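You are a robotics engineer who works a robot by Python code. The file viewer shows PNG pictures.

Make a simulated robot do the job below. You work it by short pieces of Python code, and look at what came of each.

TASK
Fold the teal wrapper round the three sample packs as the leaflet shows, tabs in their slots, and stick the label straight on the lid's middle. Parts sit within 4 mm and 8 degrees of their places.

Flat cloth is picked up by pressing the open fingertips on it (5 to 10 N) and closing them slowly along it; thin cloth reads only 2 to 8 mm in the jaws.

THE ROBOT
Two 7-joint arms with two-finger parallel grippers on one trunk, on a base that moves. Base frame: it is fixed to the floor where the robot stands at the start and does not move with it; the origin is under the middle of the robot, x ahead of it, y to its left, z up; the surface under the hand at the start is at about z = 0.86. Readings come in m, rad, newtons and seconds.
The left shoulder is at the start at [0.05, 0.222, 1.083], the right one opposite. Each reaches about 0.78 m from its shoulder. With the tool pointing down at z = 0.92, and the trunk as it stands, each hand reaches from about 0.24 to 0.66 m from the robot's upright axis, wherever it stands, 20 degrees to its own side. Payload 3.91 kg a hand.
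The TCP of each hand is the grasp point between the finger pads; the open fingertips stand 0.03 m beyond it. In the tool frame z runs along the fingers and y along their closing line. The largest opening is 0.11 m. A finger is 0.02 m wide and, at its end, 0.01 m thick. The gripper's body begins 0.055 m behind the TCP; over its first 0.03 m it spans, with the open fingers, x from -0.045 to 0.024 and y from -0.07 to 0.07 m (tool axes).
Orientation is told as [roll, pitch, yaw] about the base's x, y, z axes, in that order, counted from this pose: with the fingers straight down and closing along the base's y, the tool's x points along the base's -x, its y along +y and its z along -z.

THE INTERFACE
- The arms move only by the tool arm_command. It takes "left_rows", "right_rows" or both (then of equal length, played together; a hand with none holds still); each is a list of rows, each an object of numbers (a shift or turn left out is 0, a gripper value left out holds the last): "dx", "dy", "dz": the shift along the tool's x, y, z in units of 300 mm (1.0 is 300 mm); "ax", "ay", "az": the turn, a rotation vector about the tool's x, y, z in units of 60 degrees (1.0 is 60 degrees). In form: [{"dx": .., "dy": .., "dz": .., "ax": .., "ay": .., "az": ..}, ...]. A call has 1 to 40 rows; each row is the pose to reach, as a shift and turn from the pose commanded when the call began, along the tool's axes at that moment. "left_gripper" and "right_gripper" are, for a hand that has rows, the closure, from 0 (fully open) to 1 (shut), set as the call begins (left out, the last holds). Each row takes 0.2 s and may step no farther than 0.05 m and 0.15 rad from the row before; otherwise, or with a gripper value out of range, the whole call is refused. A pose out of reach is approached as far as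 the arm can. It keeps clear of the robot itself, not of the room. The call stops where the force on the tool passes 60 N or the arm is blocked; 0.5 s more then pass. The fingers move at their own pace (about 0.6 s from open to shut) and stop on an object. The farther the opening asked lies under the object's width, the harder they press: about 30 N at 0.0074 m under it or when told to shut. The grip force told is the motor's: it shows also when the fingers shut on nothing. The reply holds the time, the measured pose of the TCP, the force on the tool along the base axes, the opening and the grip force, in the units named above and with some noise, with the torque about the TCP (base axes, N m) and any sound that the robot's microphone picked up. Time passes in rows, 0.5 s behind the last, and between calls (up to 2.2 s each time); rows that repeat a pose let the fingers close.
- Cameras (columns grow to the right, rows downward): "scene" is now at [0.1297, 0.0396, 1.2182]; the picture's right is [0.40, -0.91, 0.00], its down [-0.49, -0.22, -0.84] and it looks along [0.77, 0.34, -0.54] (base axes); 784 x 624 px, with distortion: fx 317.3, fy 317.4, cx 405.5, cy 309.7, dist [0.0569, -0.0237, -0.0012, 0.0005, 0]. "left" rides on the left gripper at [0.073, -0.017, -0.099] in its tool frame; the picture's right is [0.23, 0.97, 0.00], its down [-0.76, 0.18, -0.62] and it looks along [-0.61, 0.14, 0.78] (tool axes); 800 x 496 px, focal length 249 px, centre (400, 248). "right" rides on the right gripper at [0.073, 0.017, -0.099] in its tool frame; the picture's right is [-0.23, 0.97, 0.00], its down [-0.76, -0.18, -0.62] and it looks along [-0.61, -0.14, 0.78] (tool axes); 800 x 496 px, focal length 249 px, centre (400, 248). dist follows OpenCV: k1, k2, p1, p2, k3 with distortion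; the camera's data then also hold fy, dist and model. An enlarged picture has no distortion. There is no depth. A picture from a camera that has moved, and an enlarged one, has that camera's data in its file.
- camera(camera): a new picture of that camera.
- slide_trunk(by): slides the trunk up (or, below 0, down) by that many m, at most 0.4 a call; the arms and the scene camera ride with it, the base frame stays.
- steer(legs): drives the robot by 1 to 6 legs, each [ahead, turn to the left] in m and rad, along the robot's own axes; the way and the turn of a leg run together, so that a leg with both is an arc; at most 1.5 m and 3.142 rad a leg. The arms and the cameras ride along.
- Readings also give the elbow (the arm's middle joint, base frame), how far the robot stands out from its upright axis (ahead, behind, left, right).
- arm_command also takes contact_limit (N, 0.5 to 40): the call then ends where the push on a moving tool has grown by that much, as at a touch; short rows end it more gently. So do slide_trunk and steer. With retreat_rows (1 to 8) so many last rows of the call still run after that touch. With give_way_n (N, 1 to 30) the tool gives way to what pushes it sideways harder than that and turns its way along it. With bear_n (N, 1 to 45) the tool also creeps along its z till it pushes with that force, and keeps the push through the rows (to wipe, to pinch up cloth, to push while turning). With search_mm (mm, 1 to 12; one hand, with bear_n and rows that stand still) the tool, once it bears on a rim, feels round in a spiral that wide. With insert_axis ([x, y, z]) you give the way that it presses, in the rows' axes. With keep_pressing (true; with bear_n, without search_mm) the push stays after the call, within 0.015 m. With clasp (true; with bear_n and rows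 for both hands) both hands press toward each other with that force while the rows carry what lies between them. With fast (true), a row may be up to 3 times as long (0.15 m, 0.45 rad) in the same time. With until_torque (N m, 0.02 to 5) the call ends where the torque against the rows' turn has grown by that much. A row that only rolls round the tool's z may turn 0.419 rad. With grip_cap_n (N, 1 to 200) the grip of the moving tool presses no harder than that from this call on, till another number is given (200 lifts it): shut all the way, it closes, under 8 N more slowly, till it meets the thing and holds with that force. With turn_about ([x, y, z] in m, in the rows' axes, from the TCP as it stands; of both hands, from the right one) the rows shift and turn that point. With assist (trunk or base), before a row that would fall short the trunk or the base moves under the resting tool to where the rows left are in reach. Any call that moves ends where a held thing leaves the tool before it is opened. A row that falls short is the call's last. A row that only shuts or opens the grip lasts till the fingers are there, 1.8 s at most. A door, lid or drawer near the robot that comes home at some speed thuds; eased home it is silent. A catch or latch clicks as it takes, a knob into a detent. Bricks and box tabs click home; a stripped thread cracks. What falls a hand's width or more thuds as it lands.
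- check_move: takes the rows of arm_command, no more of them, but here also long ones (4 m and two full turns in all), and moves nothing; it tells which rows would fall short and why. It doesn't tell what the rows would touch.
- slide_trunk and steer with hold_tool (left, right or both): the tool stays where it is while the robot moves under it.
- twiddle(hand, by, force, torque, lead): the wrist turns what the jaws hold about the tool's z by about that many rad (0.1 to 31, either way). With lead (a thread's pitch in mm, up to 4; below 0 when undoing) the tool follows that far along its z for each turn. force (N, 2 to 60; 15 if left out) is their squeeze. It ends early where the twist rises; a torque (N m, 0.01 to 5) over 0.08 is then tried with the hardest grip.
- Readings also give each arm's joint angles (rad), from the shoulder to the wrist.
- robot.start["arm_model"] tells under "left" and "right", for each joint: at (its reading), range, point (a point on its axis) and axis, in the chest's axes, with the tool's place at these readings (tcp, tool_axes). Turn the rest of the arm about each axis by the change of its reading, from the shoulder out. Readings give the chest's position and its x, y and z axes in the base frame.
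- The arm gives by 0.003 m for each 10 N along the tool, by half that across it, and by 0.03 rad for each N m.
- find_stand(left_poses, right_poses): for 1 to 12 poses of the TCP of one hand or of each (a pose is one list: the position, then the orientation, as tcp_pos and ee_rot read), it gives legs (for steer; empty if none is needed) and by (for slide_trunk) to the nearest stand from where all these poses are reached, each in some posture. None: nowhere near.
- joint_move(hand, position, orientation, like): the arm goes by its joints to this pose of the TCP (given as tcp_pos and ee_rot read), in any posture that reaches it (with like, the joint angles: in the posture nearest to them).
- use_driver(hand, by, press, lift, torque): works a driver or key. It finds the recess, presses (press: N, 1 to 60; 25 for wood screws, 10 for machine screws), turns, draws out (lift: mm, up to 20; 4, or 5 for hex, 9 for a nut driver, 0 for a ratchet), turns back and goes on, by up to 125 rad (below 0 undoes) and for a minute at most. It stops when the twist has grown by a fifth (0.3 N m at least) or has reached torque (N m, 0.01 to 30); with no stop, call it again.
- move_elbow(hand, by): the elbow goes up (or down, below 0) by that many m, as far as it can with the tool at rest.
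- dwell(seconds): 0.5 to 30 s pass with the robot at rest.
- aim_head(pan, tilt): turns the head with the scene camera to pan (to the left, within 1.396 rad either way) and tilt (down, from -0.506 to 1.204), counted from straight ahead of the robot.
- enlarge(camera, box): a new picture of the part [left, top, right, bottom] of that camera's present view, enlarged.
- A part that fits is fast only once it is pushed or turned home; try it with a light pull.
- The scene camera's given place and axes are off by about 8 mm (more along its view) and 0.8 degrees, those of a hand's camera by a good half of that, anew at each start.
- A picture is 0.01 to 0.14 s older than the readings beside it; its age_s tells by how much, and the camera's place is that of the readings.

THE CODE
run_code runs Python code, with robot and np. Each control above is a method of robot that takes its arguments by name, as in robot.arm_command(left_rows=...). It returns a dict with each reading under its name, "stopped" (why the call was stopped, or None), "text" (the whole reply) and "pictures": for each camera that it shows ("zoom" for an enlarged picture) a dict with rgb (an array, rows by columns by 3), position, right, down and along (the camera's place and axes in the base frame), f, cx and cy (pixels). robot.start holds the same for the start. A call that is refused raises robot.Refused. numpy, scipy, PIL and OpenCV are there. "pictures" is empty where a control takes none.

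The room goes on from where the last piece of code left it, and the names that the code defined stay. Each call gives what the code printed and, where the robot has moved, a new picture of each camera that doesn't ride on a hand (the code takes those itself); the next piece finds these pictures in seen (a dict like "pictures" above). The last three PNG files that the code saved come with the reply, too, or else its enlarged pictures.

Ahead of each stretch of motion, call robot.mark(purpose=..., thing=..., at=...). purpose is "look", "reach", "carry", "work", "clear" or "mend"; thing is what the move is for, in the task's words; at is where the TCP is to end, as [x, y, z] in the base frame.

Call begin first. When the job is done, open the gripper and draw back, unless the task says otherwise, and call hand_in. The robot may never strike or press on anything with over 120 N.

Request:
begin()

```text
The code runs in /workdir/runs/start0.
clock: 0.0
left_tcp_pos: [0.3704, 0.4208, 1.1153]
left_ee_rot: [0.0, 0.0, 0.003]
left_wrist_force: [-0.1, -0.2, 0.2]
left_wrist_torque: [-0.01, -0.01, 0.02]
left_gripper_width: 0.1097
left_gripper_force: 0.0
left_joint angles: [-0.161, 2.114, 0.433, 1.597, 2.124, -1.768, 0.248]
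left_elbow: [0.092, 0.4734, 1.2371]
right_tcp_pos: [0.4018, 0.039, 1.1385]
right_ee_rot: [0.001, 0.0, -0.001]
right_wrist_force: [-0.6, -0.7, 0.7]
right_wrist_torque: [-0.01, 0.01, 0.0]
right_gripper_width: 0.11
right_gripper_force: 0.1
right_joint angles: [1.958, 0.016, -1.23, 1.223, 1.848, -2.011, 1.337]
right_elbow: [0.3234, -0.2085, 1.1983]
trunk travel left (down, up): [-0.325, 0.157]
robot x, y, heading: [0.0001, 0.0012, 0.004]
stands out: [0.447, 0.293, 0.54, 0.293]
chest position: [0.0, -0.001, 1.0816]
chest axes: [[1.0, 0.0, 0.0], [0.0, 1.0, 0.0], [0.0, 0.0, 1.0]]
head pan, tilt: [0.415, 0.571]
at 0 s; pictures: scene
```

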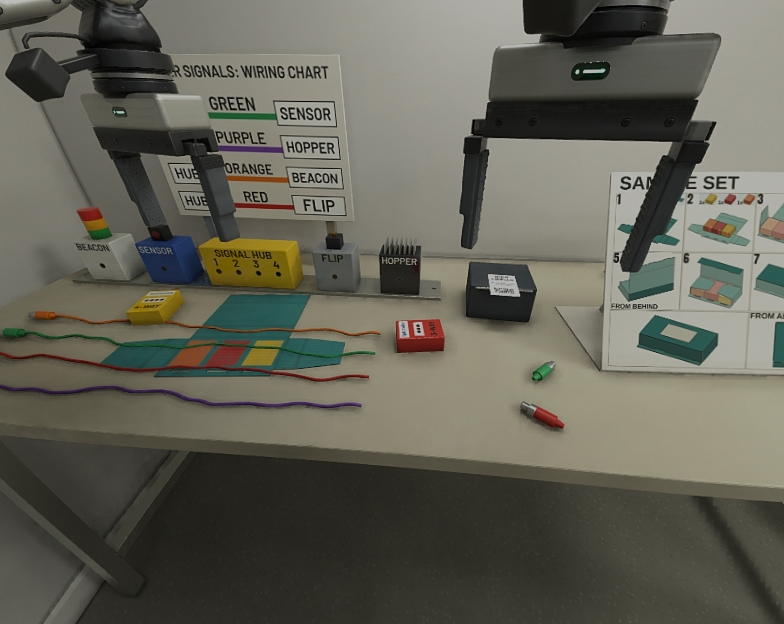

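```python
from PIL import Image
import json
def save(p,name):
    Image.fromarray(np.asarray(p['rgb']).astype(np.uint8)).save(name)
print(robot.start.keys())
print({k:v for k,v in robot.start['pictures']['scene'].items() if k!='rgb'})
L=robot.camera(camera='left')['pictures']['left']; save(L,'L0.png')
R=robot.camera(camera='right')['pictures']['right']; save(R,'R0.png')
z=robot.enlarge(camera='scene',box=[80,260,400,420])['pictures']['zoom']; save(z,'Z0.png')
print({k:v for k,v in z.items() if k!='rgb'}, z['rgb'].shape)
print({k:v for k,v in L.items() if k!='rgb'})
print(robot.start['arm_model'])
```

```text
dict_keys(['stopped', 'text', 'clock', 'left_tcp_pos', 'left_ee_rot', 'left_wrist_force', 'left_wrist_torque', 'left_gripper_width', 'left_gripper_force', 'left_joint angles', 'left_elbow', 'right_tcp_pos', 'right_ee_rot', 'right_wrist_force', 'right_wrist_torque', 'right_gripper_width', 'right_gripper_force', 'right_joint angles', 'right_elbow', 'trunk travel left (down, up)', 'robot x, y, heading', 'stands out', 'chest position', 'chest axes', 'head pan, tilt', 'pictures', 'arm_model'])
{'position': array([0.1297, 0.0396, 1.2182]), 'right': array([ 0.4041, -0.9147,  0.    ]), 'down': array([-0.4945, -0.2184, -0.8413]), 'along': array([ 0.7695,  0.3399, -0.5406]), 'f': 317.3, 'cx': 405.5, 'cy': 309.7, 'fy': 317.4, 'dist': array([ 0.0569, -0.0237, -0.0012,  0.0005,  0.    ]), 'model': 'radial', 'age_s': 0.046}
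{'position': array([0.1297, 0.0396, 1.2182]), 'right': array([ 0.4041, -0.9147,  0.    ]), 'down': array([-0.4945, -0.2184, -0.8413]), 'along': array([ 0.7695,  0.3399, -0.5406]), 'f': 802.3, 'cx': 797.9, 'cy': 238.8, 'age_s': 0.046} (630, 784, 3)
{'position': array([0.2972, 0.4049, 1.2142]), 'right': array([-0.2269,  0.9739, -0.001 ]), 'down': array([0.7613, 0.178 , 0.6236]), 'along': array([ 0.6075,  0.1407, -0.7818]), 'f': 249.0, 'cx': 400.0, 'cy': 248.0, 'age_s': 0.033}
{'left': {'at': [-0.16127, 2.11307, 0.43337, 1.59733, 2.12337, -1.76749, 0.24749], 'range': [[-1.15192, 2.96706], [-0.40143, 2.56563], [-2.56563, 2.56563], [0.03491, 2.51327], [-2.86234, 2.86234], [-2.00713, 2.00713], [-3.00197, 3.00197]], 'point': [[0.05, 0.1578, 0.0], [0.05, 0.2222, 0.0], [0.0574, 0.2987, 0.0455], [0.0937, 0.4728, 0.1558], [0.1835, 0.4677, 0.1841], [0.3698, 0.4209, 0.2224], [0.3698, 0.4209, 0.1674]], 'axis': [[0.0, -1.0, 0.0], [0.987, 0.0, -0.1606], [-0.0829, -0.8565, -0.5095], [0.2896, 0.4685, -0.8347], [-0.951, 0.2394, -0.1956], [-0.244, -0.9698, -0.0001], [-0.0003, 0.0, 1.0]], 'slides': [False, False, False, False, False, False, False], 'tcp': [0.3698, 0.4209, 0.0324], 'tool_axes': [[-1.0, -0.001, -0.0003], [-0.001, 1.0, 0.0], [0.0003, 0.0, -1.0]]}, 'right': {'at': [1.95826, 0.01623, -1.22958, 1.224, 1.8483, -2.00992, 1.33762], 'range': [[-1.15192, 2.96706], [-0.40143, 2.56563], [-2.56563, 2.56563], [0.03491, 2.51327], [-2.86234, 2.86234], [-2.00713, 2.00713], [-3.00197, 3.00197]], 'point': [[0.05, -0.1578, 0.0], [0.05, -0.2222, 0.0], [0.1326, -0.2237, 0.0337], [0.3233, -0.2082, 0.1188], [0.3607, -0.1338, 0.1629], [0.4016, 0.0387, 0.2462], [0.4016, 0.0387, 0.1912]], 'axis': [[0.0, -1.0, 0.0], [0.3779, 0.0, -0.9259], [0.9257, -0.0162, 0.3778], [-0.3611, -0.3346, 0.8704], [0.209, 0.8806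, 0.4252], [0.973, -0.231, 0.0001], [0.0001, 0.0, -1.0]], 'slides': [False, False, False, False, False, False, False], 'tcp': [0.4016, 0.0387, 0.0562], 'tool_axes': [[-1.0, -0.0002, -0.0001], [-0.0002, 1.0, 0.0], [0.0001, 0.0, -1.0]]}}
at 0 s; pictures: L0.png, R0.png, Z0.png
```

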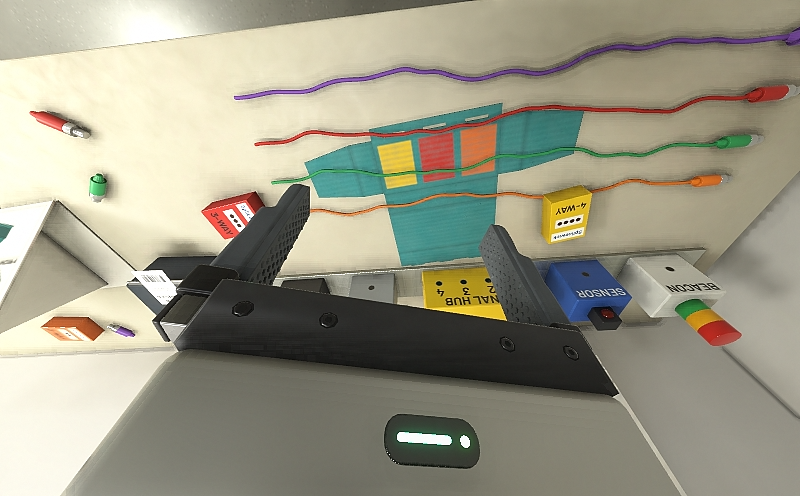

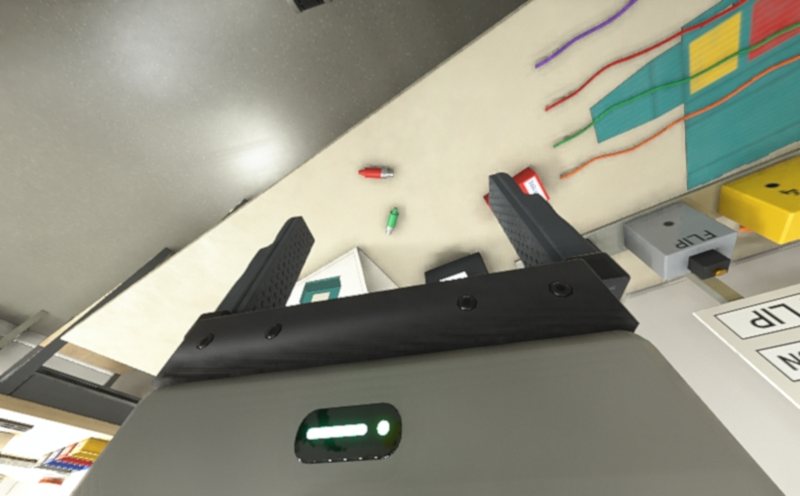

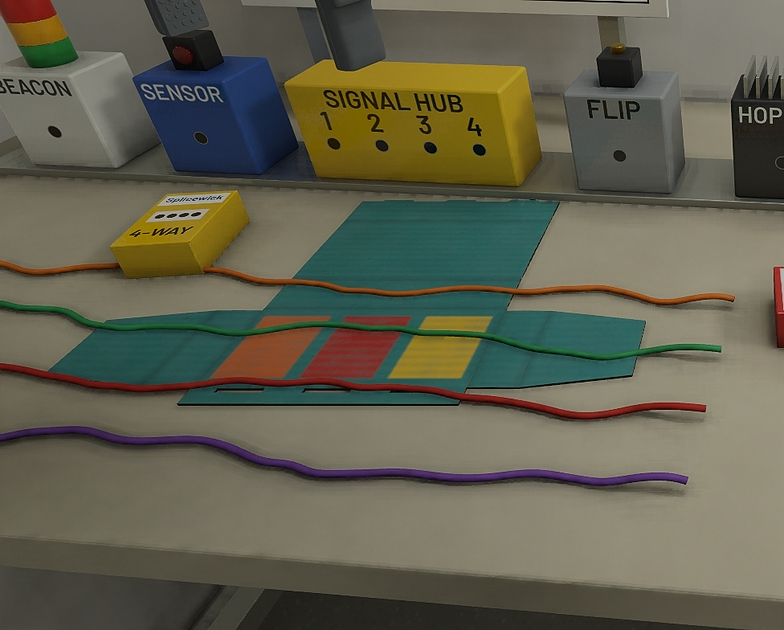

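```python
z=robot.enlarge(camera='scene',box=[590,160,784,380])['pictures']['zoom']; save(z,'Z1.png')
z=robot.enlarge(camera='left',box=[290,70,600,280])['pictures']['zoom']; save(z,'Z2.png')
z=robot.enlarge(camera='scene',box=[380,240,600,440])['pictures']['zoom']; save(z,'Z3.png')
```

```text
at 0 s; pictures: Z1.png, Z2.png, Z3.png
```

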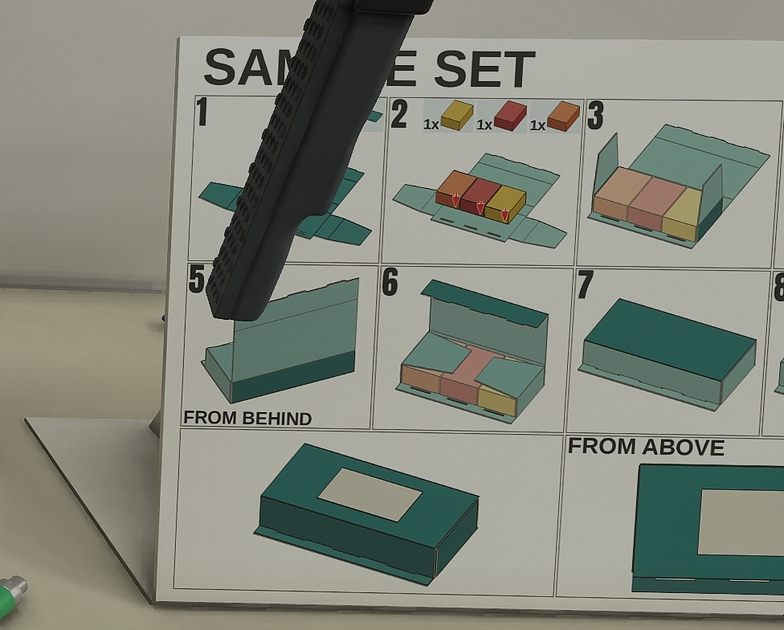

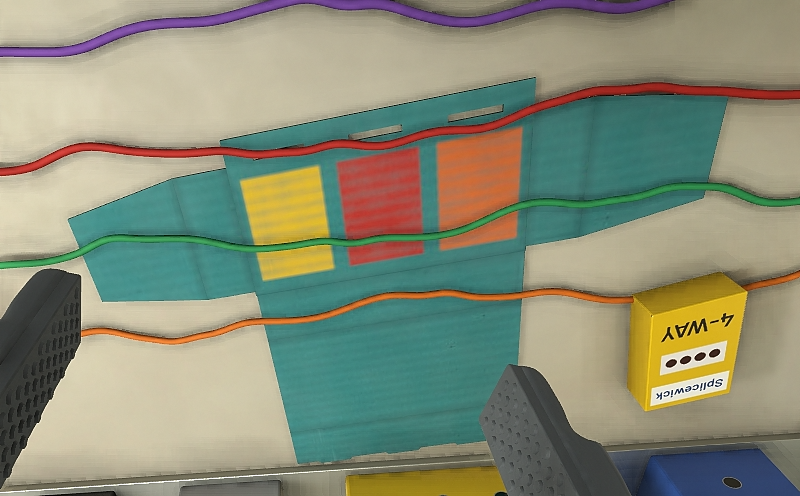

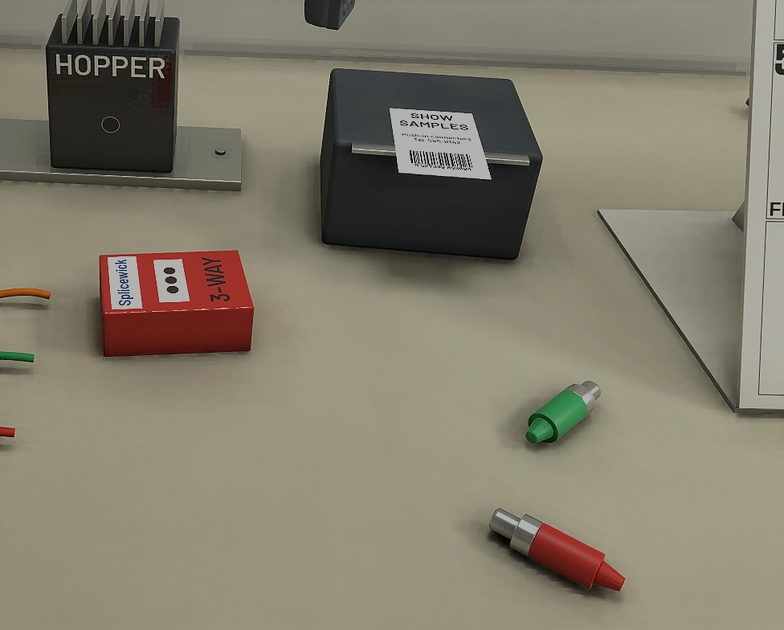

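```python
robot.mark(purpose='look',thing='leaflet',at=[0.4018,0.039,1.1385])
r=robot.aim_head(pan=-0.25,tilt=0.5)
print(r['text'])
```

```text
clock: 1.4
left_tcp_pos: [0.3704, 0.4208, 1.1153]
left_ee_rot: [0.0, 0.0, 0.003]
left_wrist_force: [0.4, 0.1, 0.6]
left_wrist_torque: [-0.02, 0.02, 0.0]
left_gripper_width: 0.1097
left_gripper_force: 0.1
left_joint angles: [-0.161, 2.114, 0.433, 1.597, 2.124, -1.768, 0.248]
left_elbow: [0.092, 0.4734, 1.2371]
right_tcp_pos: [0.4018, 0.039, 1.1385]
right_ee_rot: [0.001, 0.0, -0.001]
right_wrist_force: [0.0, 0.0, 0.4]
right_wrist_torque: [0.01, -0.01, 0.02]
right_gripper_width: 0.11
right_gripper_force: 0.1
right_joint angles: [1.958, 0.016, -1.229, 1.223, 1.848, -2.011, 1.337]
right_elbow: [0.3234, -0.2085, 1.1983]
trunk travel left (down, up): [-0.325, 0.157]
robot x, y, heading: [0.0001, 0.0012, 0.004]
stands out: [0.447, 0.293, 0.54, 0.293]
chest position: [0.0, -0.001, 1.0816]
chest axes: [[1.0, 0.0, 0.0], [0.0, 1.0, 0.0], [0.0, 0.0, 1.0]]
head pan, tilt: [-0.248, 0.499]
at 1 s; pictures: scene
```

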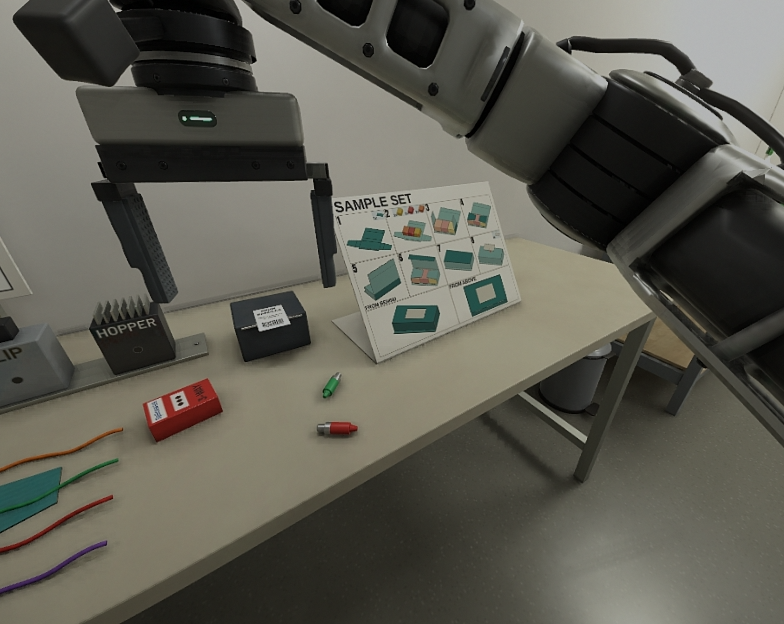

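```python
S1=seen['scene']
z=robot.enlarge(camera='scene',box=[325,175,535,365])['pictures']['zoom']; save(z,'Z1.png')
z=robot.enlarge(camera='scene',box=[410,190,520,280])['pictures']['zoom']; save(z,'Z2.png')
z=robot.enlarge(camera='scene',box=[335,200,455,310])['pictures']['zoom']; save(z,'Z3.png')
```

```text
at 1 s; pictures: Z1.png, Z2.png, Z3.png
```

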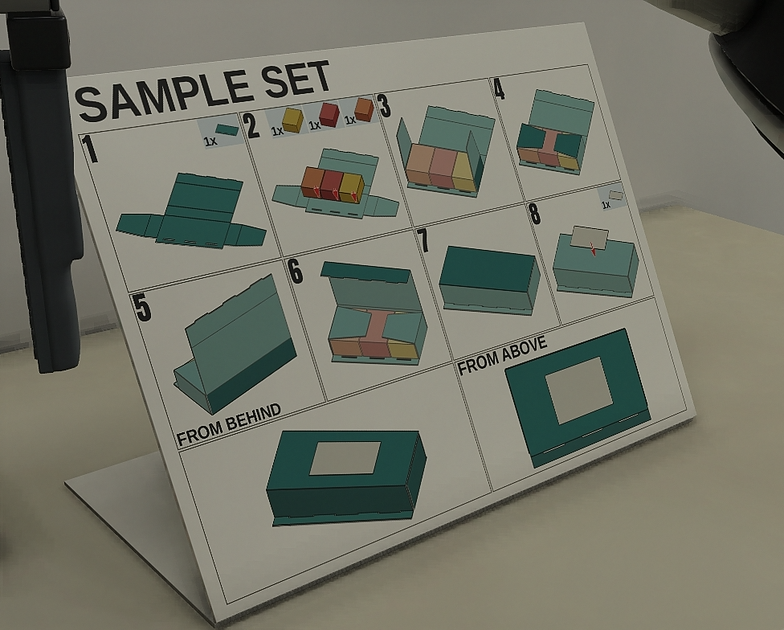

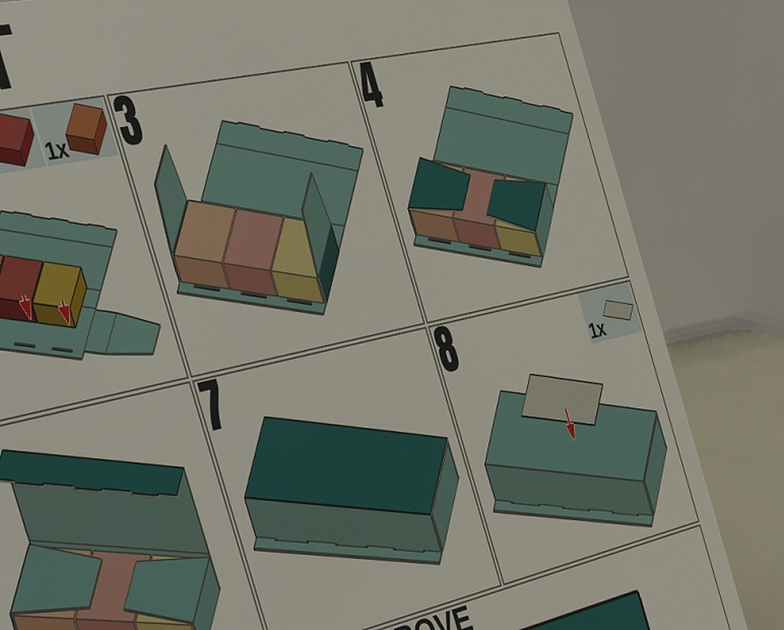

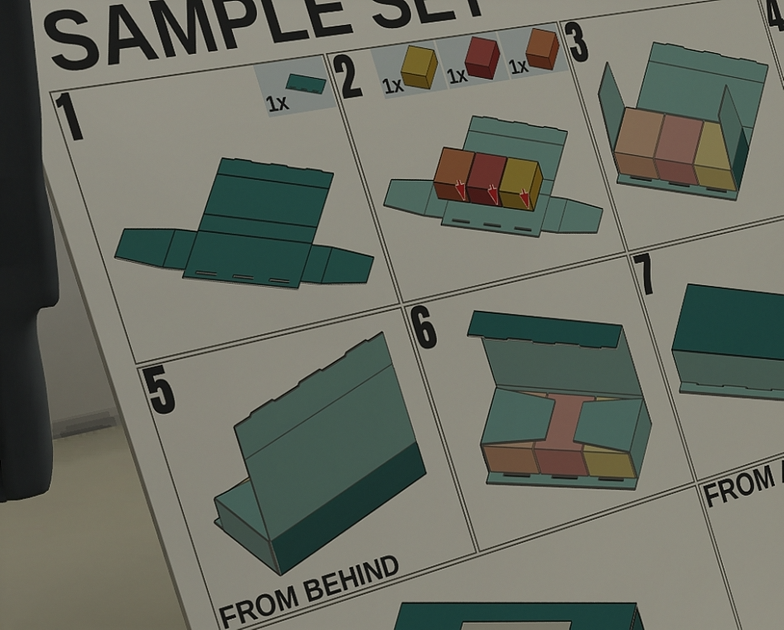

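```python
import cv2
S0=robot.start['pictures']['scene']
def ray(p,u,v):
    fx=p['f']; fy=p.get('fy',fx)
    if 'dist' in p and p['dist'] is not None:
        K=np.array([[fx,0,p['cx']],[0,fy,p['cy']],[0,0,1]])
        x,y=cv2.undistortPoints(np.array([[[u,v]]],float),K,np.asarray(p['dist'],float))[0,0]
    else:
        x=(u-p['cx'])/fx; y=(v-p['cy'])/fy
    d=np.asarray(p['along'])+x*np.asarray(p['right'])+y*np.asarray(p['down'])
    return np.asarray(p['position'],float), d/np.linalg.norm(d)
def onz(p,u,v,z=0.86):
    o,d=ray(p,u,v); return o+d*(z-o[2])/d[2]
def proj(p,X):
    X=np.asarray(X,float)-np.asarray(p['position'])
    x=X@np.asarray(p['right'])/(X@np.asarray(p['along'])); y=X@np.asarray(p['down'])/(X@np.asarray(p['along']))
    if 'dist' in p and p['dist'] is not None:
        k1,k2,p1,p2,k3=p['dist']; r2=x*x+y*y; s=1+k1*r2+k2*r2**2+k3*r2**3
        x,y=x*s+2*p1*x*y+p2*(r2+2*x*x), y*s+p1*(r2+2*y*y)+2*p2*x*y
    return np.array([p['cx']+p['f']*x,p['cy']+p.get('fy',p['f'])*y])
def tri(*obs):
    A=np.zeros((3,3));b=np.zeros(3);rs=[]
    for p,u,v in obs:
        o,d=ray(p,u,v);M=np.eye(3)-np.outer(d,d);A+=M;b+=M@o;rs.append((o,M))
    X=np.linalg.solve(A,b)
    return X,[round(float(np.linalg.norm(M@(X-o))),4) for o,M in rs]
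np.set_printoptions(precision=4,suppress=True)
L0=L;R0=R
print('red plug tip',tri((S0,563,428),(L0,31,113),(R0,359,172),(S1,357,429)))
print('purple end',tri((S0,361,406),(L0,235,98),(R0,536,67),(S1,106,544)))
print('red end',tri((S0,368,377),(L0,256,144),(R0,546,108),(S1,112,497)))
print('green end',tri((S0,375,353),(L0,273,182),(R0,555,146),(S1,118,461)))
print('wr front left',tri((S0,156,376),(L0,502,102)))
print('wr front right',tri((S0,273,375),(L0,370,129),(R0,682,27)))
print('wr back right',tri((S0,309,294),(L0,402,265),(R0,688,190)))
print('wr flap R tip',tri((S0,346,343),(L0,318,197),(R0,598,142),(S1,62,467)))
for u,v in [(0,436),(400,476),(784,500)]: print('edge',onz(S0,u,v))
print('orange',onz(L0,70,328,0.87),'purple plug',onz(L0,122,330))
print('leaflet', onz(S1,378,362),onz(S1,521,301),onz(S1,333,320))
def ortho(p,x0,x1,y0,y1,z=0.86,res=0.001):
    xs=np.arange(x1,x0,-res); ys=np.arange(y1,y0,-res)
    Y,X=np.meshgrid(ys,xs)
    P=np.stack([X,Y,np.full_like(X,z)],-1).reshape(-1,3)
    uv=proj(p,P); 
    bad=((P-np.asarray(p['position']))@np.asarray(p['along']))<0.02
    uv[:,bad]=-1
    mx=uv[0].reshape(X.shape).astype(np.float32); my=uv[1].reshape(X.shape).astype(np.float32)
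    return cv2.remap(np.asarray(p['rgb']).astype(np.uint8),mx,my,cv2.INTER_CUBIC)
def grid(im,x0,x1,y0,y1,res,step=0.1):
    im=im.copy()
    for x in np.arange(np.ceil(x0/step)*step,x1,step):
        r=int(round((x1-x)/res)); cv2.line(im,(0,r),(im.shape[1],r),(255,255,255),1); cv2.putText(im,'%.2f'%x,(2,r-2),0,0.4,(255,0,255),1)
    for y in np.arange(np.ceil(y0/step)*step,y1,step):
        c=int(round((y1-y)/res)); cv2.line(im,(c,0),(c,im.shape[0]),(255,255,255),1); cv2.putText(im,'%.2f'%y,(c+2,12),0,0.4,(255,0,255),1)
    return im
B=(0.1,1.0,-0.4,0.9)
Image.fromarray(grid(ortho(S0,*B,res=0.0012),*B,0.0012)).save('O1.png')
Image.fromarray(grid(ortho(L0,*B,res=0.0012),*B,0.0012)).save('O2.png')
z=robot.enlarge(camera='left',box=[0,250,200,375])['pictures']['zoom']; save(z,'Z3.png'); ZLo=z
```

```text
red plug tip (array([ 0.4626, -0.0389,  0.8591]), [0.0007, 0.0029, 0.0038, 0.0033])
purple end (array([0.3841, 0.2192, 0.8608]), [0.0013, 0.0044, 0.0054, 0.0057])
red end (array([0.4353, 0.2372, 0.8623]), [0.0012, 0.0037, 0.0064, 0.0045])
green end (array([0.4888, 0.255 , 0.8619]), [0.0012, 0.0022, 0.0049, 0.0046])
wr front left (array([0.3146, 0.5419, 0.8576]), [0.0042, 0.0042])
wr front right (array([0.3866, 0.3835, 0.8509]), [0.0026, 0.0018, 0.0039])
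wr back right (array([0.6135, 0.4833, 0.8579]), [0.0069, 0.0012, 0.006])
wr flap R tip (array([0.4999, 0.3202, 0.8565]), [0.0008, 0.0037, 0.0062, 0.0058])
edge [0.1598 0.6149 0.86  ]
edge [0.3155 0.1286 0.86  ]
edge [ 0.4587 -0.2546  0.86  ]
orange [ 0.9812 -0.2435  0.87  ] purple plug [ 0.9815 -0.1418  0.86  ]
leaflet [ 0.6033 -0.0904  0.86  ] [ 0.7588 -0.4811  0.86  ] [ 0.7791 -0.0179  0.86  ]
at 1 s; pictures: O1.png, O2.png, Z3.png
```

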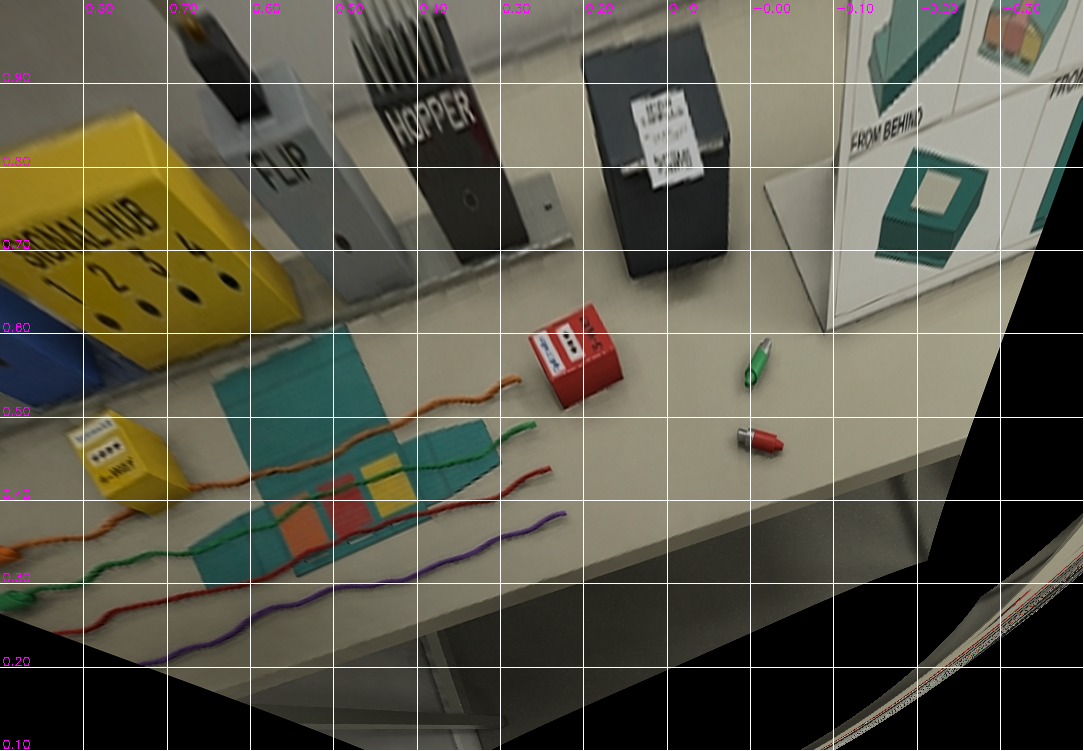

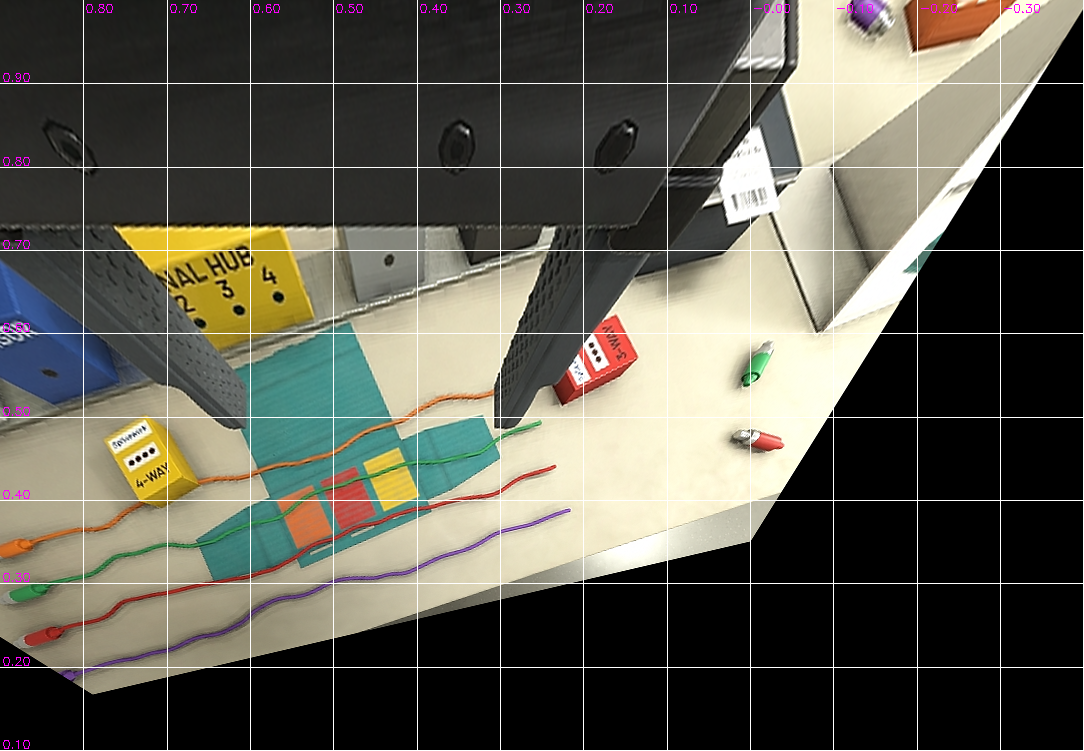

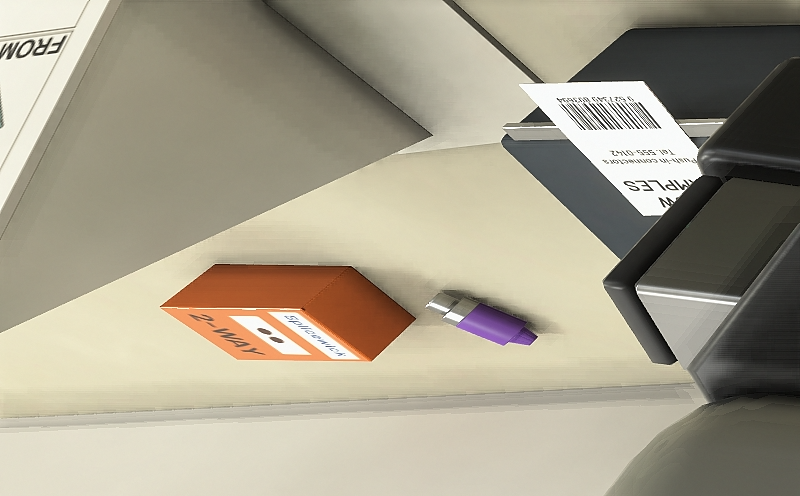

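```python
z=robot.enlarge(camera='left',box=[510,165,640,250])['pictures']['zoom']; save(z,'Z1.png'); ZLy=z
z=robot.enlarge(camera='left',box=[365,90,515,190])['pictures']['zoom']; save(z,'Z2.png'); ZLw=z
z=robot.enlarge(camera='right',box=[560,0,800,200])['pictures']['zoom']; save(z,'Z3.png'); ZRw=z
```

```text
at 1 s; pictures: Z1.png, Z2.png, Z3.png
```

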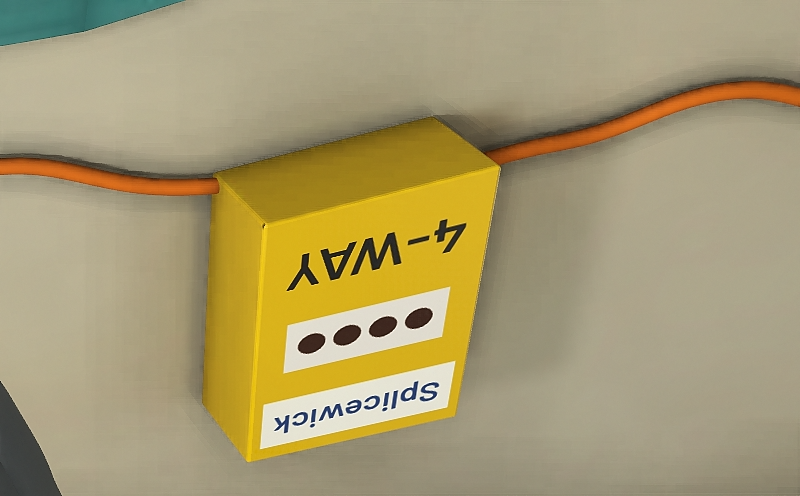

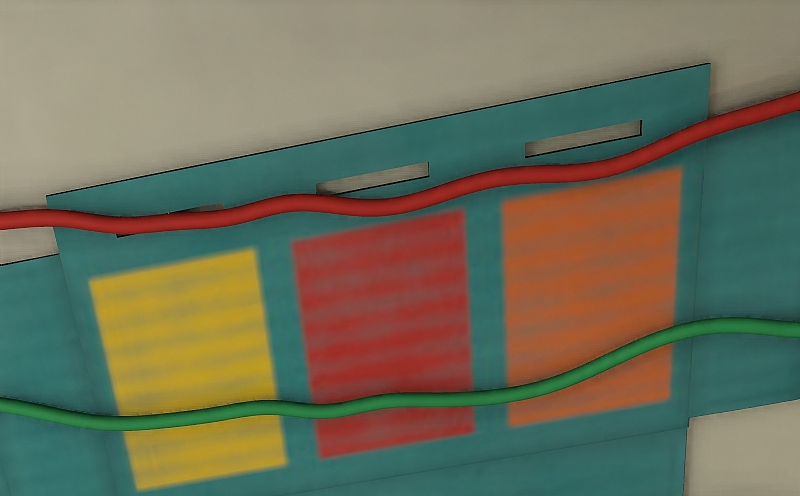

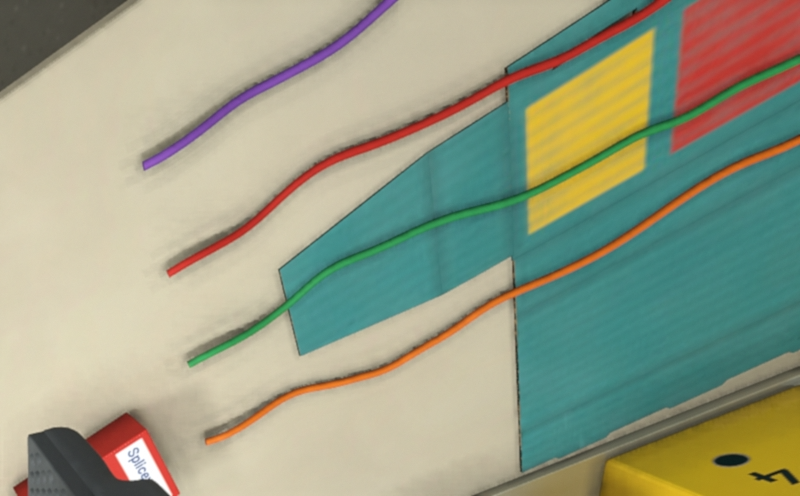

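```python
PSI=0.331
def T(X):
    X=np.asarray(X,float); return np.array([np.cos(PSI)*X[0]+np.sin(PSI)*X[1], -np.sin(PSI)*X[0]+np.cos(PSI)*X[1], X[2]])
def Ti(X):
    X=np.asarray(X,float); return np.array([np.cos(PSI)*X[0]-np.sin(PSI)*X[1], np.sin(PSI)*X[0]+np.cos(PSI)*X[1], X[2]])
print(S1['position'],S1['along'])
zt=0.858
for nm,p,u,v in [('edge',S0,0,425),('edge',S0,400,464),('edge',S0,784,490),('edge',S1,657,308),('edge',S1,300,500),('far corner',S1,520,240),('wall',S1,240,305),('wall',S0,560,263),('wall',ZLo,300,405),('lf',S1,378,362),('lf',S1,521,301),('lf',S1,333,320),('lf',S0,603,371),('lf',S0,556,307)]:
    print(nm,T(onz(p,u,v,zt)))
# leaflet top corners: on the vertical plane through the side edge
def onplane(p,u,v,P0,n):
    o,d=ray(p,u,v); n=np.asarray(n,float); return o+d*((np.asarray(P0)-o)@n)/(d@n)
A=onz(S1,378,362,zt);Bq=onz(S1,521,301,zt); e=(Bq-A)/np.linalg.norm(Bq-A)
print('top right',T(onplane(S1,490,182,Bq,e)),'top left',T(onplane(S1,332,197,A,e)),T(onplane(S0,611,172,A,e)))
print('tri top left',tri((S0,611,172),(S1,332,197)))
# orange pack
for u,v in [(216,264),(350,265),(416,318)]: print('o bottom',T(onz(ZLo,u,v,zt)),onz(ZLo,u,v,zt))
for u,v in [(161,306),(303,310),(372,361),(237,359)]: print('o top',T(onz(ZLo,u,v,zt+0.03)))
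for u,v in [(218,172),(433,117),(203,402)]: print('y bottom',onz(ZLy,u,v,zt))
for h in (0.025,0.03,0.035):
  print(h,[onz(ZLy,u,v,zt+h)[:2] for u,v in [(264,225),(500,167),(248,461),(456,415)]])
print('R0 dark',onz(R0,310,5,0),onz(R0,310,5,0.2))
print('legs',T(onz(S1,580,483,0)),T(onz(S0,135,597,0)),T(onz(S0,190,455,0)))
```

```text
[ 0.1371 -0.0246  1.2253] [ 0.8509 -0.2155 -0.479 ]
edge [0.3674 0.5512 0.858 ]
edge [0.3555 0.0206 0.858 ]
edge [ 0.3639 -0.4012  0.858 ]
edge [ 0.3645 -0.9398  0.858 ]
edge [ 0.3714 -0.0873  0.858 ]
far corner [ 0.9195 -1.133   0.858 ]
wall [ 0.9266 -0.1095  0.858 ]
wall [ 0.9587 -0.3492  0.858 ]
wall [ 0.9693 -0.6683  0.858 ]
lf [ 0.5435 -0.2827  0.858 ]
lf [ 0.5637 -0.705   0.858 ]
lf [ 0.7343 -0.2713  0.858 ]
lf [ 0.5406 -0.2852  0.858 ]
lf [ 0.731  -0.2714  0.858 ]
top right [ 0.7093 -0.6981  1.123 ] top left [ 0.6712 -0.2766  1.1317] [ 0.6987 -0.2753  1.1248]
tri top left (array([ 0.8818, -0.0486,  1.1058]), [0.0008, 0.0008])
o bottom [ 0.818  -0.5717  0.858 ] [ 0.9594 -0.2749  0.858 ]
o bottom [ 0.8269 -0.4935  0.858 ] [ 0.9424 -0.198   0.858 ]
o bottom [ 0.881  -0.5002  0.858 ] [ 0.9958 -0.1868  0.858 ]
o top [ 0.8162 -0.5682  0.888 ]
o top [ 0.8278 -0.4915  0.888 ]
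o top [ 0.8803 -0.4982  0.888 ]
o top [ 0.8701 -0.5772  0.888 ]
y bottom [0.4188 0.6633 0.858 ]
y bottom [0.3921 0.7089 0.858 ]
y bottom [0.487  0.7024 0.858 ]
0.025 [array([0.4208, 0.6651]), array([0.3932, 0.7125]), array([0.4893, 0.706 ]), array([0.4615, 0.7532])]
0.03 [array([0.4189, 0.6612]), array([0.3917, 0.7079]), array([0.4864, 0.7015]), array([0.459 , 0.7479])]
0.035 [array([0.417 , 0.6573]), array([0.3903, 0.7032]), array([0.4835, 0.6969]), array([0.4566, 0.7427])]
R0 dark [ 0.135  -0.2315  0.    ] [ 0.1664 -0.1852  0.2   ]
legs [ 0.4151 -1.0889  0.    ] [0.4144 0.8096 0.    ] [0.8542 0.9404 0.    ]
at 1 s; pictures: none, as the robot has not moved
```

```python
robot.mark(purpose='look',thing='room between the trunk and the table',at=[0.4018,0.039,1.1385])
r=robot.aim_head(pan=0.0,tilt=1.2)
```

```text
at 3 s; pictures: scene
```

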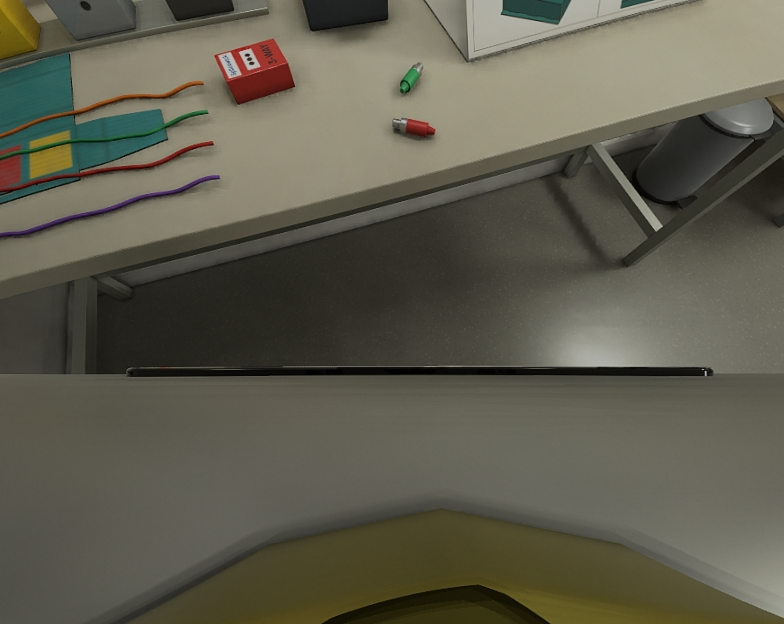

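```python
S2=seen['scene']; print(S2['position'],S2['along'])
from scipy.spatial.transform import Rotation as Rot
from scipy.optimize import least_squares
AM=robot.start['arm_model']
R_DOWN=np.array([[-1,0,0],[0,1,0],[0,0,-1.]])
def rpy2R(rpy): return Rot.from_euler('xyz',rpy).as_matrix()@R_DOWN
def R2rpy(Rm): return Rot.from_matrix(Rm@R_DOWN.T).as_euler('xyz')
def Rz(a): return Rot.from_euler('z',a).as_matrix()
def fk(h,q):
    m=AM[h]; Rm=np.eye(3); t=np.zeros(3); pts=[]
    for i in range(7):
        p=np.array(m['point'][i]); a=np.array(m['axis'][i]); a=a/np.linalg.norm(a)
        pts.append(Rm@p+t)
        Ri=Rot.from_rotvec(a*(q[i]-m['at'][i])).as_matrix()
        t=t+Rm@(p-Ri@p); Rm=Rm@Ri
    return Rm@np.array(m['tcp'])+t, Rm@np.array(m['tool_axes']).T, np.array(pts)
def ik(h,P,Rm,q0,w=0.01,elb=None,we=0.05):
    lo=np.array(AM[h]['range'])[:,0]+0.03; hi=np.array(AM[h]['range'])[:,1]-0.03
    q0=np.clip(q0,lo+1e-3,hi-1e-3)
    def f(q):
        p,Rr,pts=fk(h,q)
        e=[(p-P)*10,Rot.from_matrix(Rr@Rm.T).as_rotvec()*2,w*(q-q0)]
        if elb is not None: e.append([we*(pts[3][2]-elb)])
        return np.concatenate(e)
    s=least_squares(f,q0,bounds=(lo,hi))
    p,Rr,pts=fk(h,s.x)
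    return s.x,np.linalg.norm(p-P),np.linalg.norm(Rot.from_matrix(Rr@Rm.T).as_rotvec()),pts
Po=Ti([0.848,-0.534,0.895])
print(Po)
print(robot.find_stand(left_poses=[list(Po)+[0,0,PSI+0.13]])['text'])
print(robot.find_stand(right_poses=[list(Po)+[0,0,PSI+0.13]])['text'])
# my own search: robot at (v,u), heading relative to table normal
qL=np.array(robot.start['left_joint angles'])
for hd in (-0.8,-1.1,-1.4):
  for v in (0.12,0.16):
    u=-0.534-0.228*np.sin(hd+1.35)+0.05
    base=Ti([v,u,1.238]); H=PSI+hd
    P=Rz(-H)@(Po-base); Rm=Rz(-H)@rpy2R([0,0,PSI+0.13])
    q,ep,er,pts=ik('left',P,Rm,qL,elb=0.4,we=0.3)
    W=np.array([T(Rz(H)@p+base) for p in pts])
    print(hd,v,round(u,3),q,round(ep,4),round(er,3),'sh',W[1],'el',W[3],'wr',W[5])
```

```text
[0.0998 0.0001 1.167 ] [ 0.3639  0.0005 -0.9314]
[ 0.9755 -0.2294  0.895 ]
legs: [[0.0, -0.895], [0.4802, 0.0], [0.0, -0.152]]
by: 0.0
legs: [[0.0, -0.895], [0.4802, 0.0], [0.0, 2.466]]
by: 0.0
-0.8 0.12 -0.603 [-1.1219  2.2711 -0.0024  1.1742  2.6358 -0.6566  0.4914] 0.0337 0.105 sh [ 0.3142 -0.4842  1.238 ] el [ 0.6039 -0.4558  1.3032] wr [ 0.8055 -0.5204  1.1069]
-0.8 0.16 -0.603 [-1.1219  2.2802 -0.006   1.2433  2.6122 -0.6568  0.5387] 0.0144 0.045 sh [ 0.3542 -0.4842  1.238 ] el [ 0.644  -0.4583  1.3041] wr [ 0.8308 -0.5276  1.0952]
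-1.1 0.12 -0.54 [ 1.7855  1.367  -2.5356  1.0079  2.0748 -0.9816  0.6931] 0.0001 0.0 sh [ 0.3407 -0.4842  1.238 ] el [ 0.6316 -0.4182  1.2372] wr [ 0.848  -0.5341  1.0851]
-1.1 0.16 -0.54 [ 0.5453  1.5481 -1.0691  1.2796  1.7141 -1.0636  0.9185] 0.0004 0.002 sh [ 0.3807 -0.4842  1.238 ] el [ 0.655  -0.3679  1.2223] wr [ 0.8476 -0.5336  1.0852]
-1.4 0.12 -0.473 [-1.1219  1.3248  0.7176  1.0545  1.6876 -1.1587  0.7891] 0.0003 0.001 sh [ 0.3475 -0.4841  1.238 ] el [ 0.627  -0.3879  1.1985] wr [ 0.8485 -0.5343  1.0849]
-1.4 0.16 -0.473 [-0.4609  1.9278 -0.9022  1.3181  2.8323 -0.5976  0.4389] 0.0003 0.001 sh [ 0.3875 -0.4841  1.238 ] el [ 0.6763 -0.4859  1.3125] wr [ 0.8477 -0.534   1.0852]
at 3 s; pictures: scene
```

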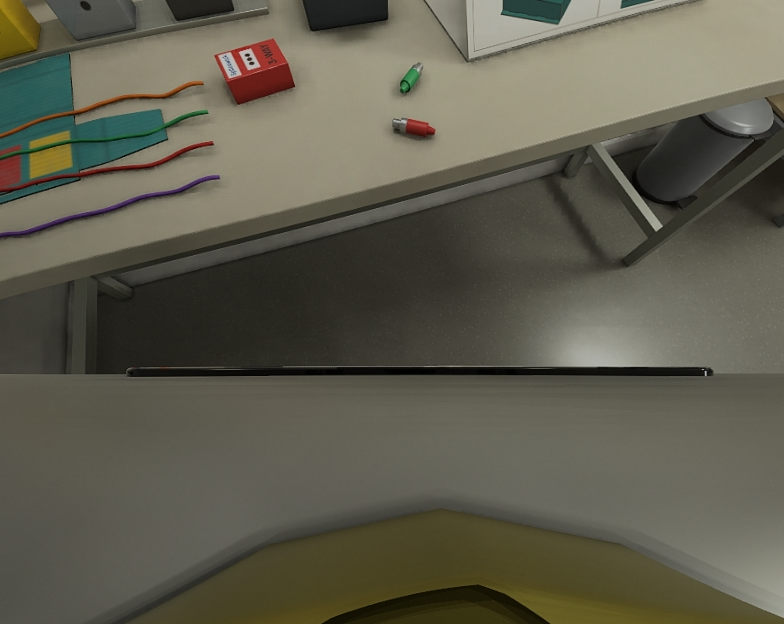

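```python
from scipy.spatial.transform import Slerp
ST={'r':r}
CMD={}
def sync(r,hands=('left','right')):
    ST['r']=r
    for h in hands: CMD[h]=(np.array(r[h+'_tcp_pos'],float),rpy2R(r[h+'_ee_rot']))
def show(r,hands=('left','right')):
    print('t',r['clock'],'stopped',r['stopped'],'base',r.get('robot x, y, heading'),'chest',r.get('chest position'))
    for h in hands:
        print(' ',h,r[h+'_tcp_pos'],r[h+'_ee_rot'],'F',r[h+'_wrist_force'],'Tq',r[h+'_wrist_torque'],'w',r[h+'_gripper_width'],r[h+'_gripper_force'],'elb',r[h+'_elbow'],'q',r[h+'_joint angles'])
    for ln in r['text'].split('\n'):
        k=ln.split(':')[0]
        if k not in r or 'sound' in k or 'hear' in k: print('  >>',ln)
robot.mark(purpose='reach',thing='orange sample pack',at=[0.9755,-0.2294,0.895])
r=robot.slide_trunk(by=0.15); show(r)
r=robot.steer(legs=[[0,-0.745],[0.485,-0.31]]); show(r); sync(r)
r=robot.aim_head(pan=1.25,tilt=0.5); sync(r)
print(T(list(r['robot x, y, heading'][:2])+[0]), T(r['left_tcp_pos']))
```

```text
t 5.3 stopped None base [0.0001, 0.0012, 0.004] chest [0.0008, 0.0009, 1.2306]
  left [0.37, 0.4203, 1.2651] [0.0, 0.0, 0.001] F [0.3, -0.2, -0.7] Tq [0.04, -0.01, -0.01] w 0.1097 0.0 elb [0.0952, 0.4723, 1.3857] q [-0.162, 2.119, 0.435, 1.59, 2.128, -1.77, 0.244]
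  right [0.4016, 0.0382, 1.2886] [0.001, 0.0, -0.001] F [-0.3, 0.1, 0.2] Tq [-0.02, 0.02, -0.01] w 0.11 0.0 elb [0.3256, -0.2071, 1.3501] q [1.962, 0.014, -1.227, 1.216, 1.848, -2.014, 1.335]
t 10.4 stopped None base [0.2987, -0.3747, -1.05] chest [0.3003, -0.3744, 1.2306]
  left [0.8488, -0.4858, 1.2656] [0.0, 0.001, -1.049] F [0.3, 0.0, 0.0] Tq [0.0, 0.0, 0.0] w 0.1097 0.1 elb [0.7543, -0.22, 1.3872] q [-0.162, 2.119, 0.435, 1.59, 2.129, -1.77, 0.244]
  right [0.5338, -0.7027, 1.2893] [-0.001, -0.002, -1.049] F [0.0, -0.2, -0.5] Tq [0.01, 0.01, 0.02] w 0.11 0.0 elb [0.2808, -0.7558, 1.35] q [1.962, 0.014, -1.225, 1.216, 1.848, -2.016, 1.335]
[ 0.1608 -0.4518  0.    ] [ 0.6448 -0.7353  1.2658]
at 12 s; pictures: scene
```

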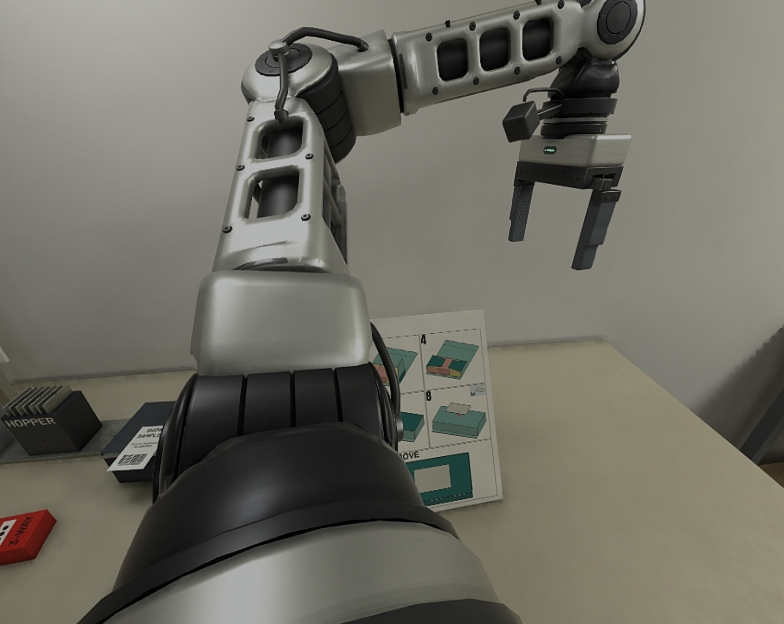

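```python
S3=seen['scene']
def dense(poses,blend=0.03,n=30):
    # poses: list of (p,R); corners rounded; returns dense p, R lists
    P=[np.asarray(p,float) for p,_ in poses]; Rs=Rot.from_matrix([Rm for _,Rm in poses])
    sl=Slerp(np.arange(len(P)),Rs)
    seg=[max(np.linalg.norm(P[i+1]-P[i]),0.3*(Rs[i].inv()*Rs[i+1]).magnitude(),1e-6) for i in range(len(P)-1)]
    def lin(s):
        i=min(int(s),len(P)-2); return np.append(P[i]+(P[i+1]-P[i])*(s-i),s)
    out=[];s0=0.
    for i in range(1,len(P)):
        if i<len(P)-1 and blend>0:
            a=min(blend/seg[i-1],0.5); b=min(blend/seg[i],0.5)
            out+=[lin(s) for s in np.linspace(s0,i-a,n)]
            A,Bm,C=lin(i-a),lin(i),lin(i+b)
            out+=[(1-t)**2*A+2*t*(1-t)*Bm+t*t*C for t in np.linspace(0,1,n)]
            s0=i+b
        else:
            out+=[lin(s) for s in np.linspace(s0,i,n)]; s0=i
    out=np.array(out)
    return out[:,:3], sl(np.clip(out[:,3],0,len(P)-1))
def prep(h,poses,v,w,blend):
    P,Rs=dense([CMD[h]]+list(poses),blend)
    d=np.maximum(np.linalg.norm(np.diff(P,axis=0),axis=1)/(v*0.2),(Rs[:-1].inv()*Rs[1:]).magnitude()/(w*0.2))+1e-9
    return P,Rs,np.concatenate([[0],np.cumsum(d)])
def ease(N,on=True):
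    wv=np.ones(N)
    if on:
        for k,x in enumerate((0.4,0.8)):
            if N>2*k+1: wv[k]=min(wv[k],x); wv[-1-k]=min(wv[-1-k],x)
    return wv
def torows(h,poses):
    p0,R0_=CMD[h]; rows=[]
    for p,Rm in poses:
        d=R0_.T@(p-p0)/0.3; a=Rot.from_matrix(R0_.T@Rm).as_rotvec()/(np.pi/3)
        rows.append(dict(dx=float(d[0]),dy=float(d[1]),dz=float(d[2]),ax=float(a[0]),ay=float(a[1]),az=float(a[2])))
    return rows
def plan(left=None,right=None,v=0.2,w=0.68,blend=0.04,hold=0,N=None,es=True):
    pr={h:prep(h,x,v,w,blend) for h,x in (('left',left),('right',right)) if x is not None}
    tot=max(x[2][-1] for x in pr.values())
    n=1
    while ease(n,es).sum()<tot: n+=1
    if N: n=max(n,N)
    fr=np.cumsum(ease(n,es)); fr/=fr[-1]
    out={}
    for h,(P,Rs,c) in pr.items():
        s=np.clip(fr*c[-1],0,c[-1]); pp=np.stack([np.interp(s,c,P[:,k]) for k in range(3)],1); rr=Slerp(c,Rs)(s).as_matrix()
        out[h]=list(zip(pp,rr))+[(pp[-1],rr[-1])]*hold
    return out
def play(pl,quiet=False,**kw):
    args={h+'_rows':torows(h,x) for h,x in pl.items()}
    r=robot.arm_command(**args,**kw); ST['r']=r
    for h,x in pl.items():
        if r['stopped'] or any(k in kw for k in('bear_n','give_way_n')): sync(r,(h,))
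        else: CMD[h]=x[-1]
    if not quiet: show(r,tuple(pl.keys()))
    return r
def go(left=None,right=None,v=0.2,w=0.68,blend=0.04,hold=0,N=None,es=True,**kw):
    return play(plan(left,right,v,w,blend,hold,N,es),**kw)
def chk(left=None,right=None,**kw):
    pl=plan(left,right,**kw); print('rows',[len(x) for x in pl.values()])
    print(robot.check_move(**{h+'_rows':torows(h,x) for h,x in pl.items()})['text'])
def dn(yaw,roll=0,pitch=0): return rpy2R([roll,pitch,yaw])
def cam(h,name=None):
    p=robot.camera(camera=h)['pictures'][h]
    if name: save(p,name)
    return p
def zoom(h,box,name=None):
    p=robot.enlarge(camera=h,box=[int(b) for b in box])['pictures']['zoom']
    if name: save(p,name)
    return p
def clo(wd): return float(np.clip(1-wd/0.11,0,1))
L1=cam('left','L1.png')
Ro=dn(PSI+0.13)
chk(left=[(Ti([0.85,-0.534,1.2]),Ro),(Ti([0.85,-0.534,0.895]),Ro)])
print('top right',T(onplane(S3,484,310,Bq,e)), T(onz(S3,504,502,zt)))
```

```text
rows [21]
every row is in reach
top right [ 0.7206 -0.6975  1.1148] [ 0.5516 -0.6992  0.858 ]
at 12 s; pictures: scene, L1.png
```

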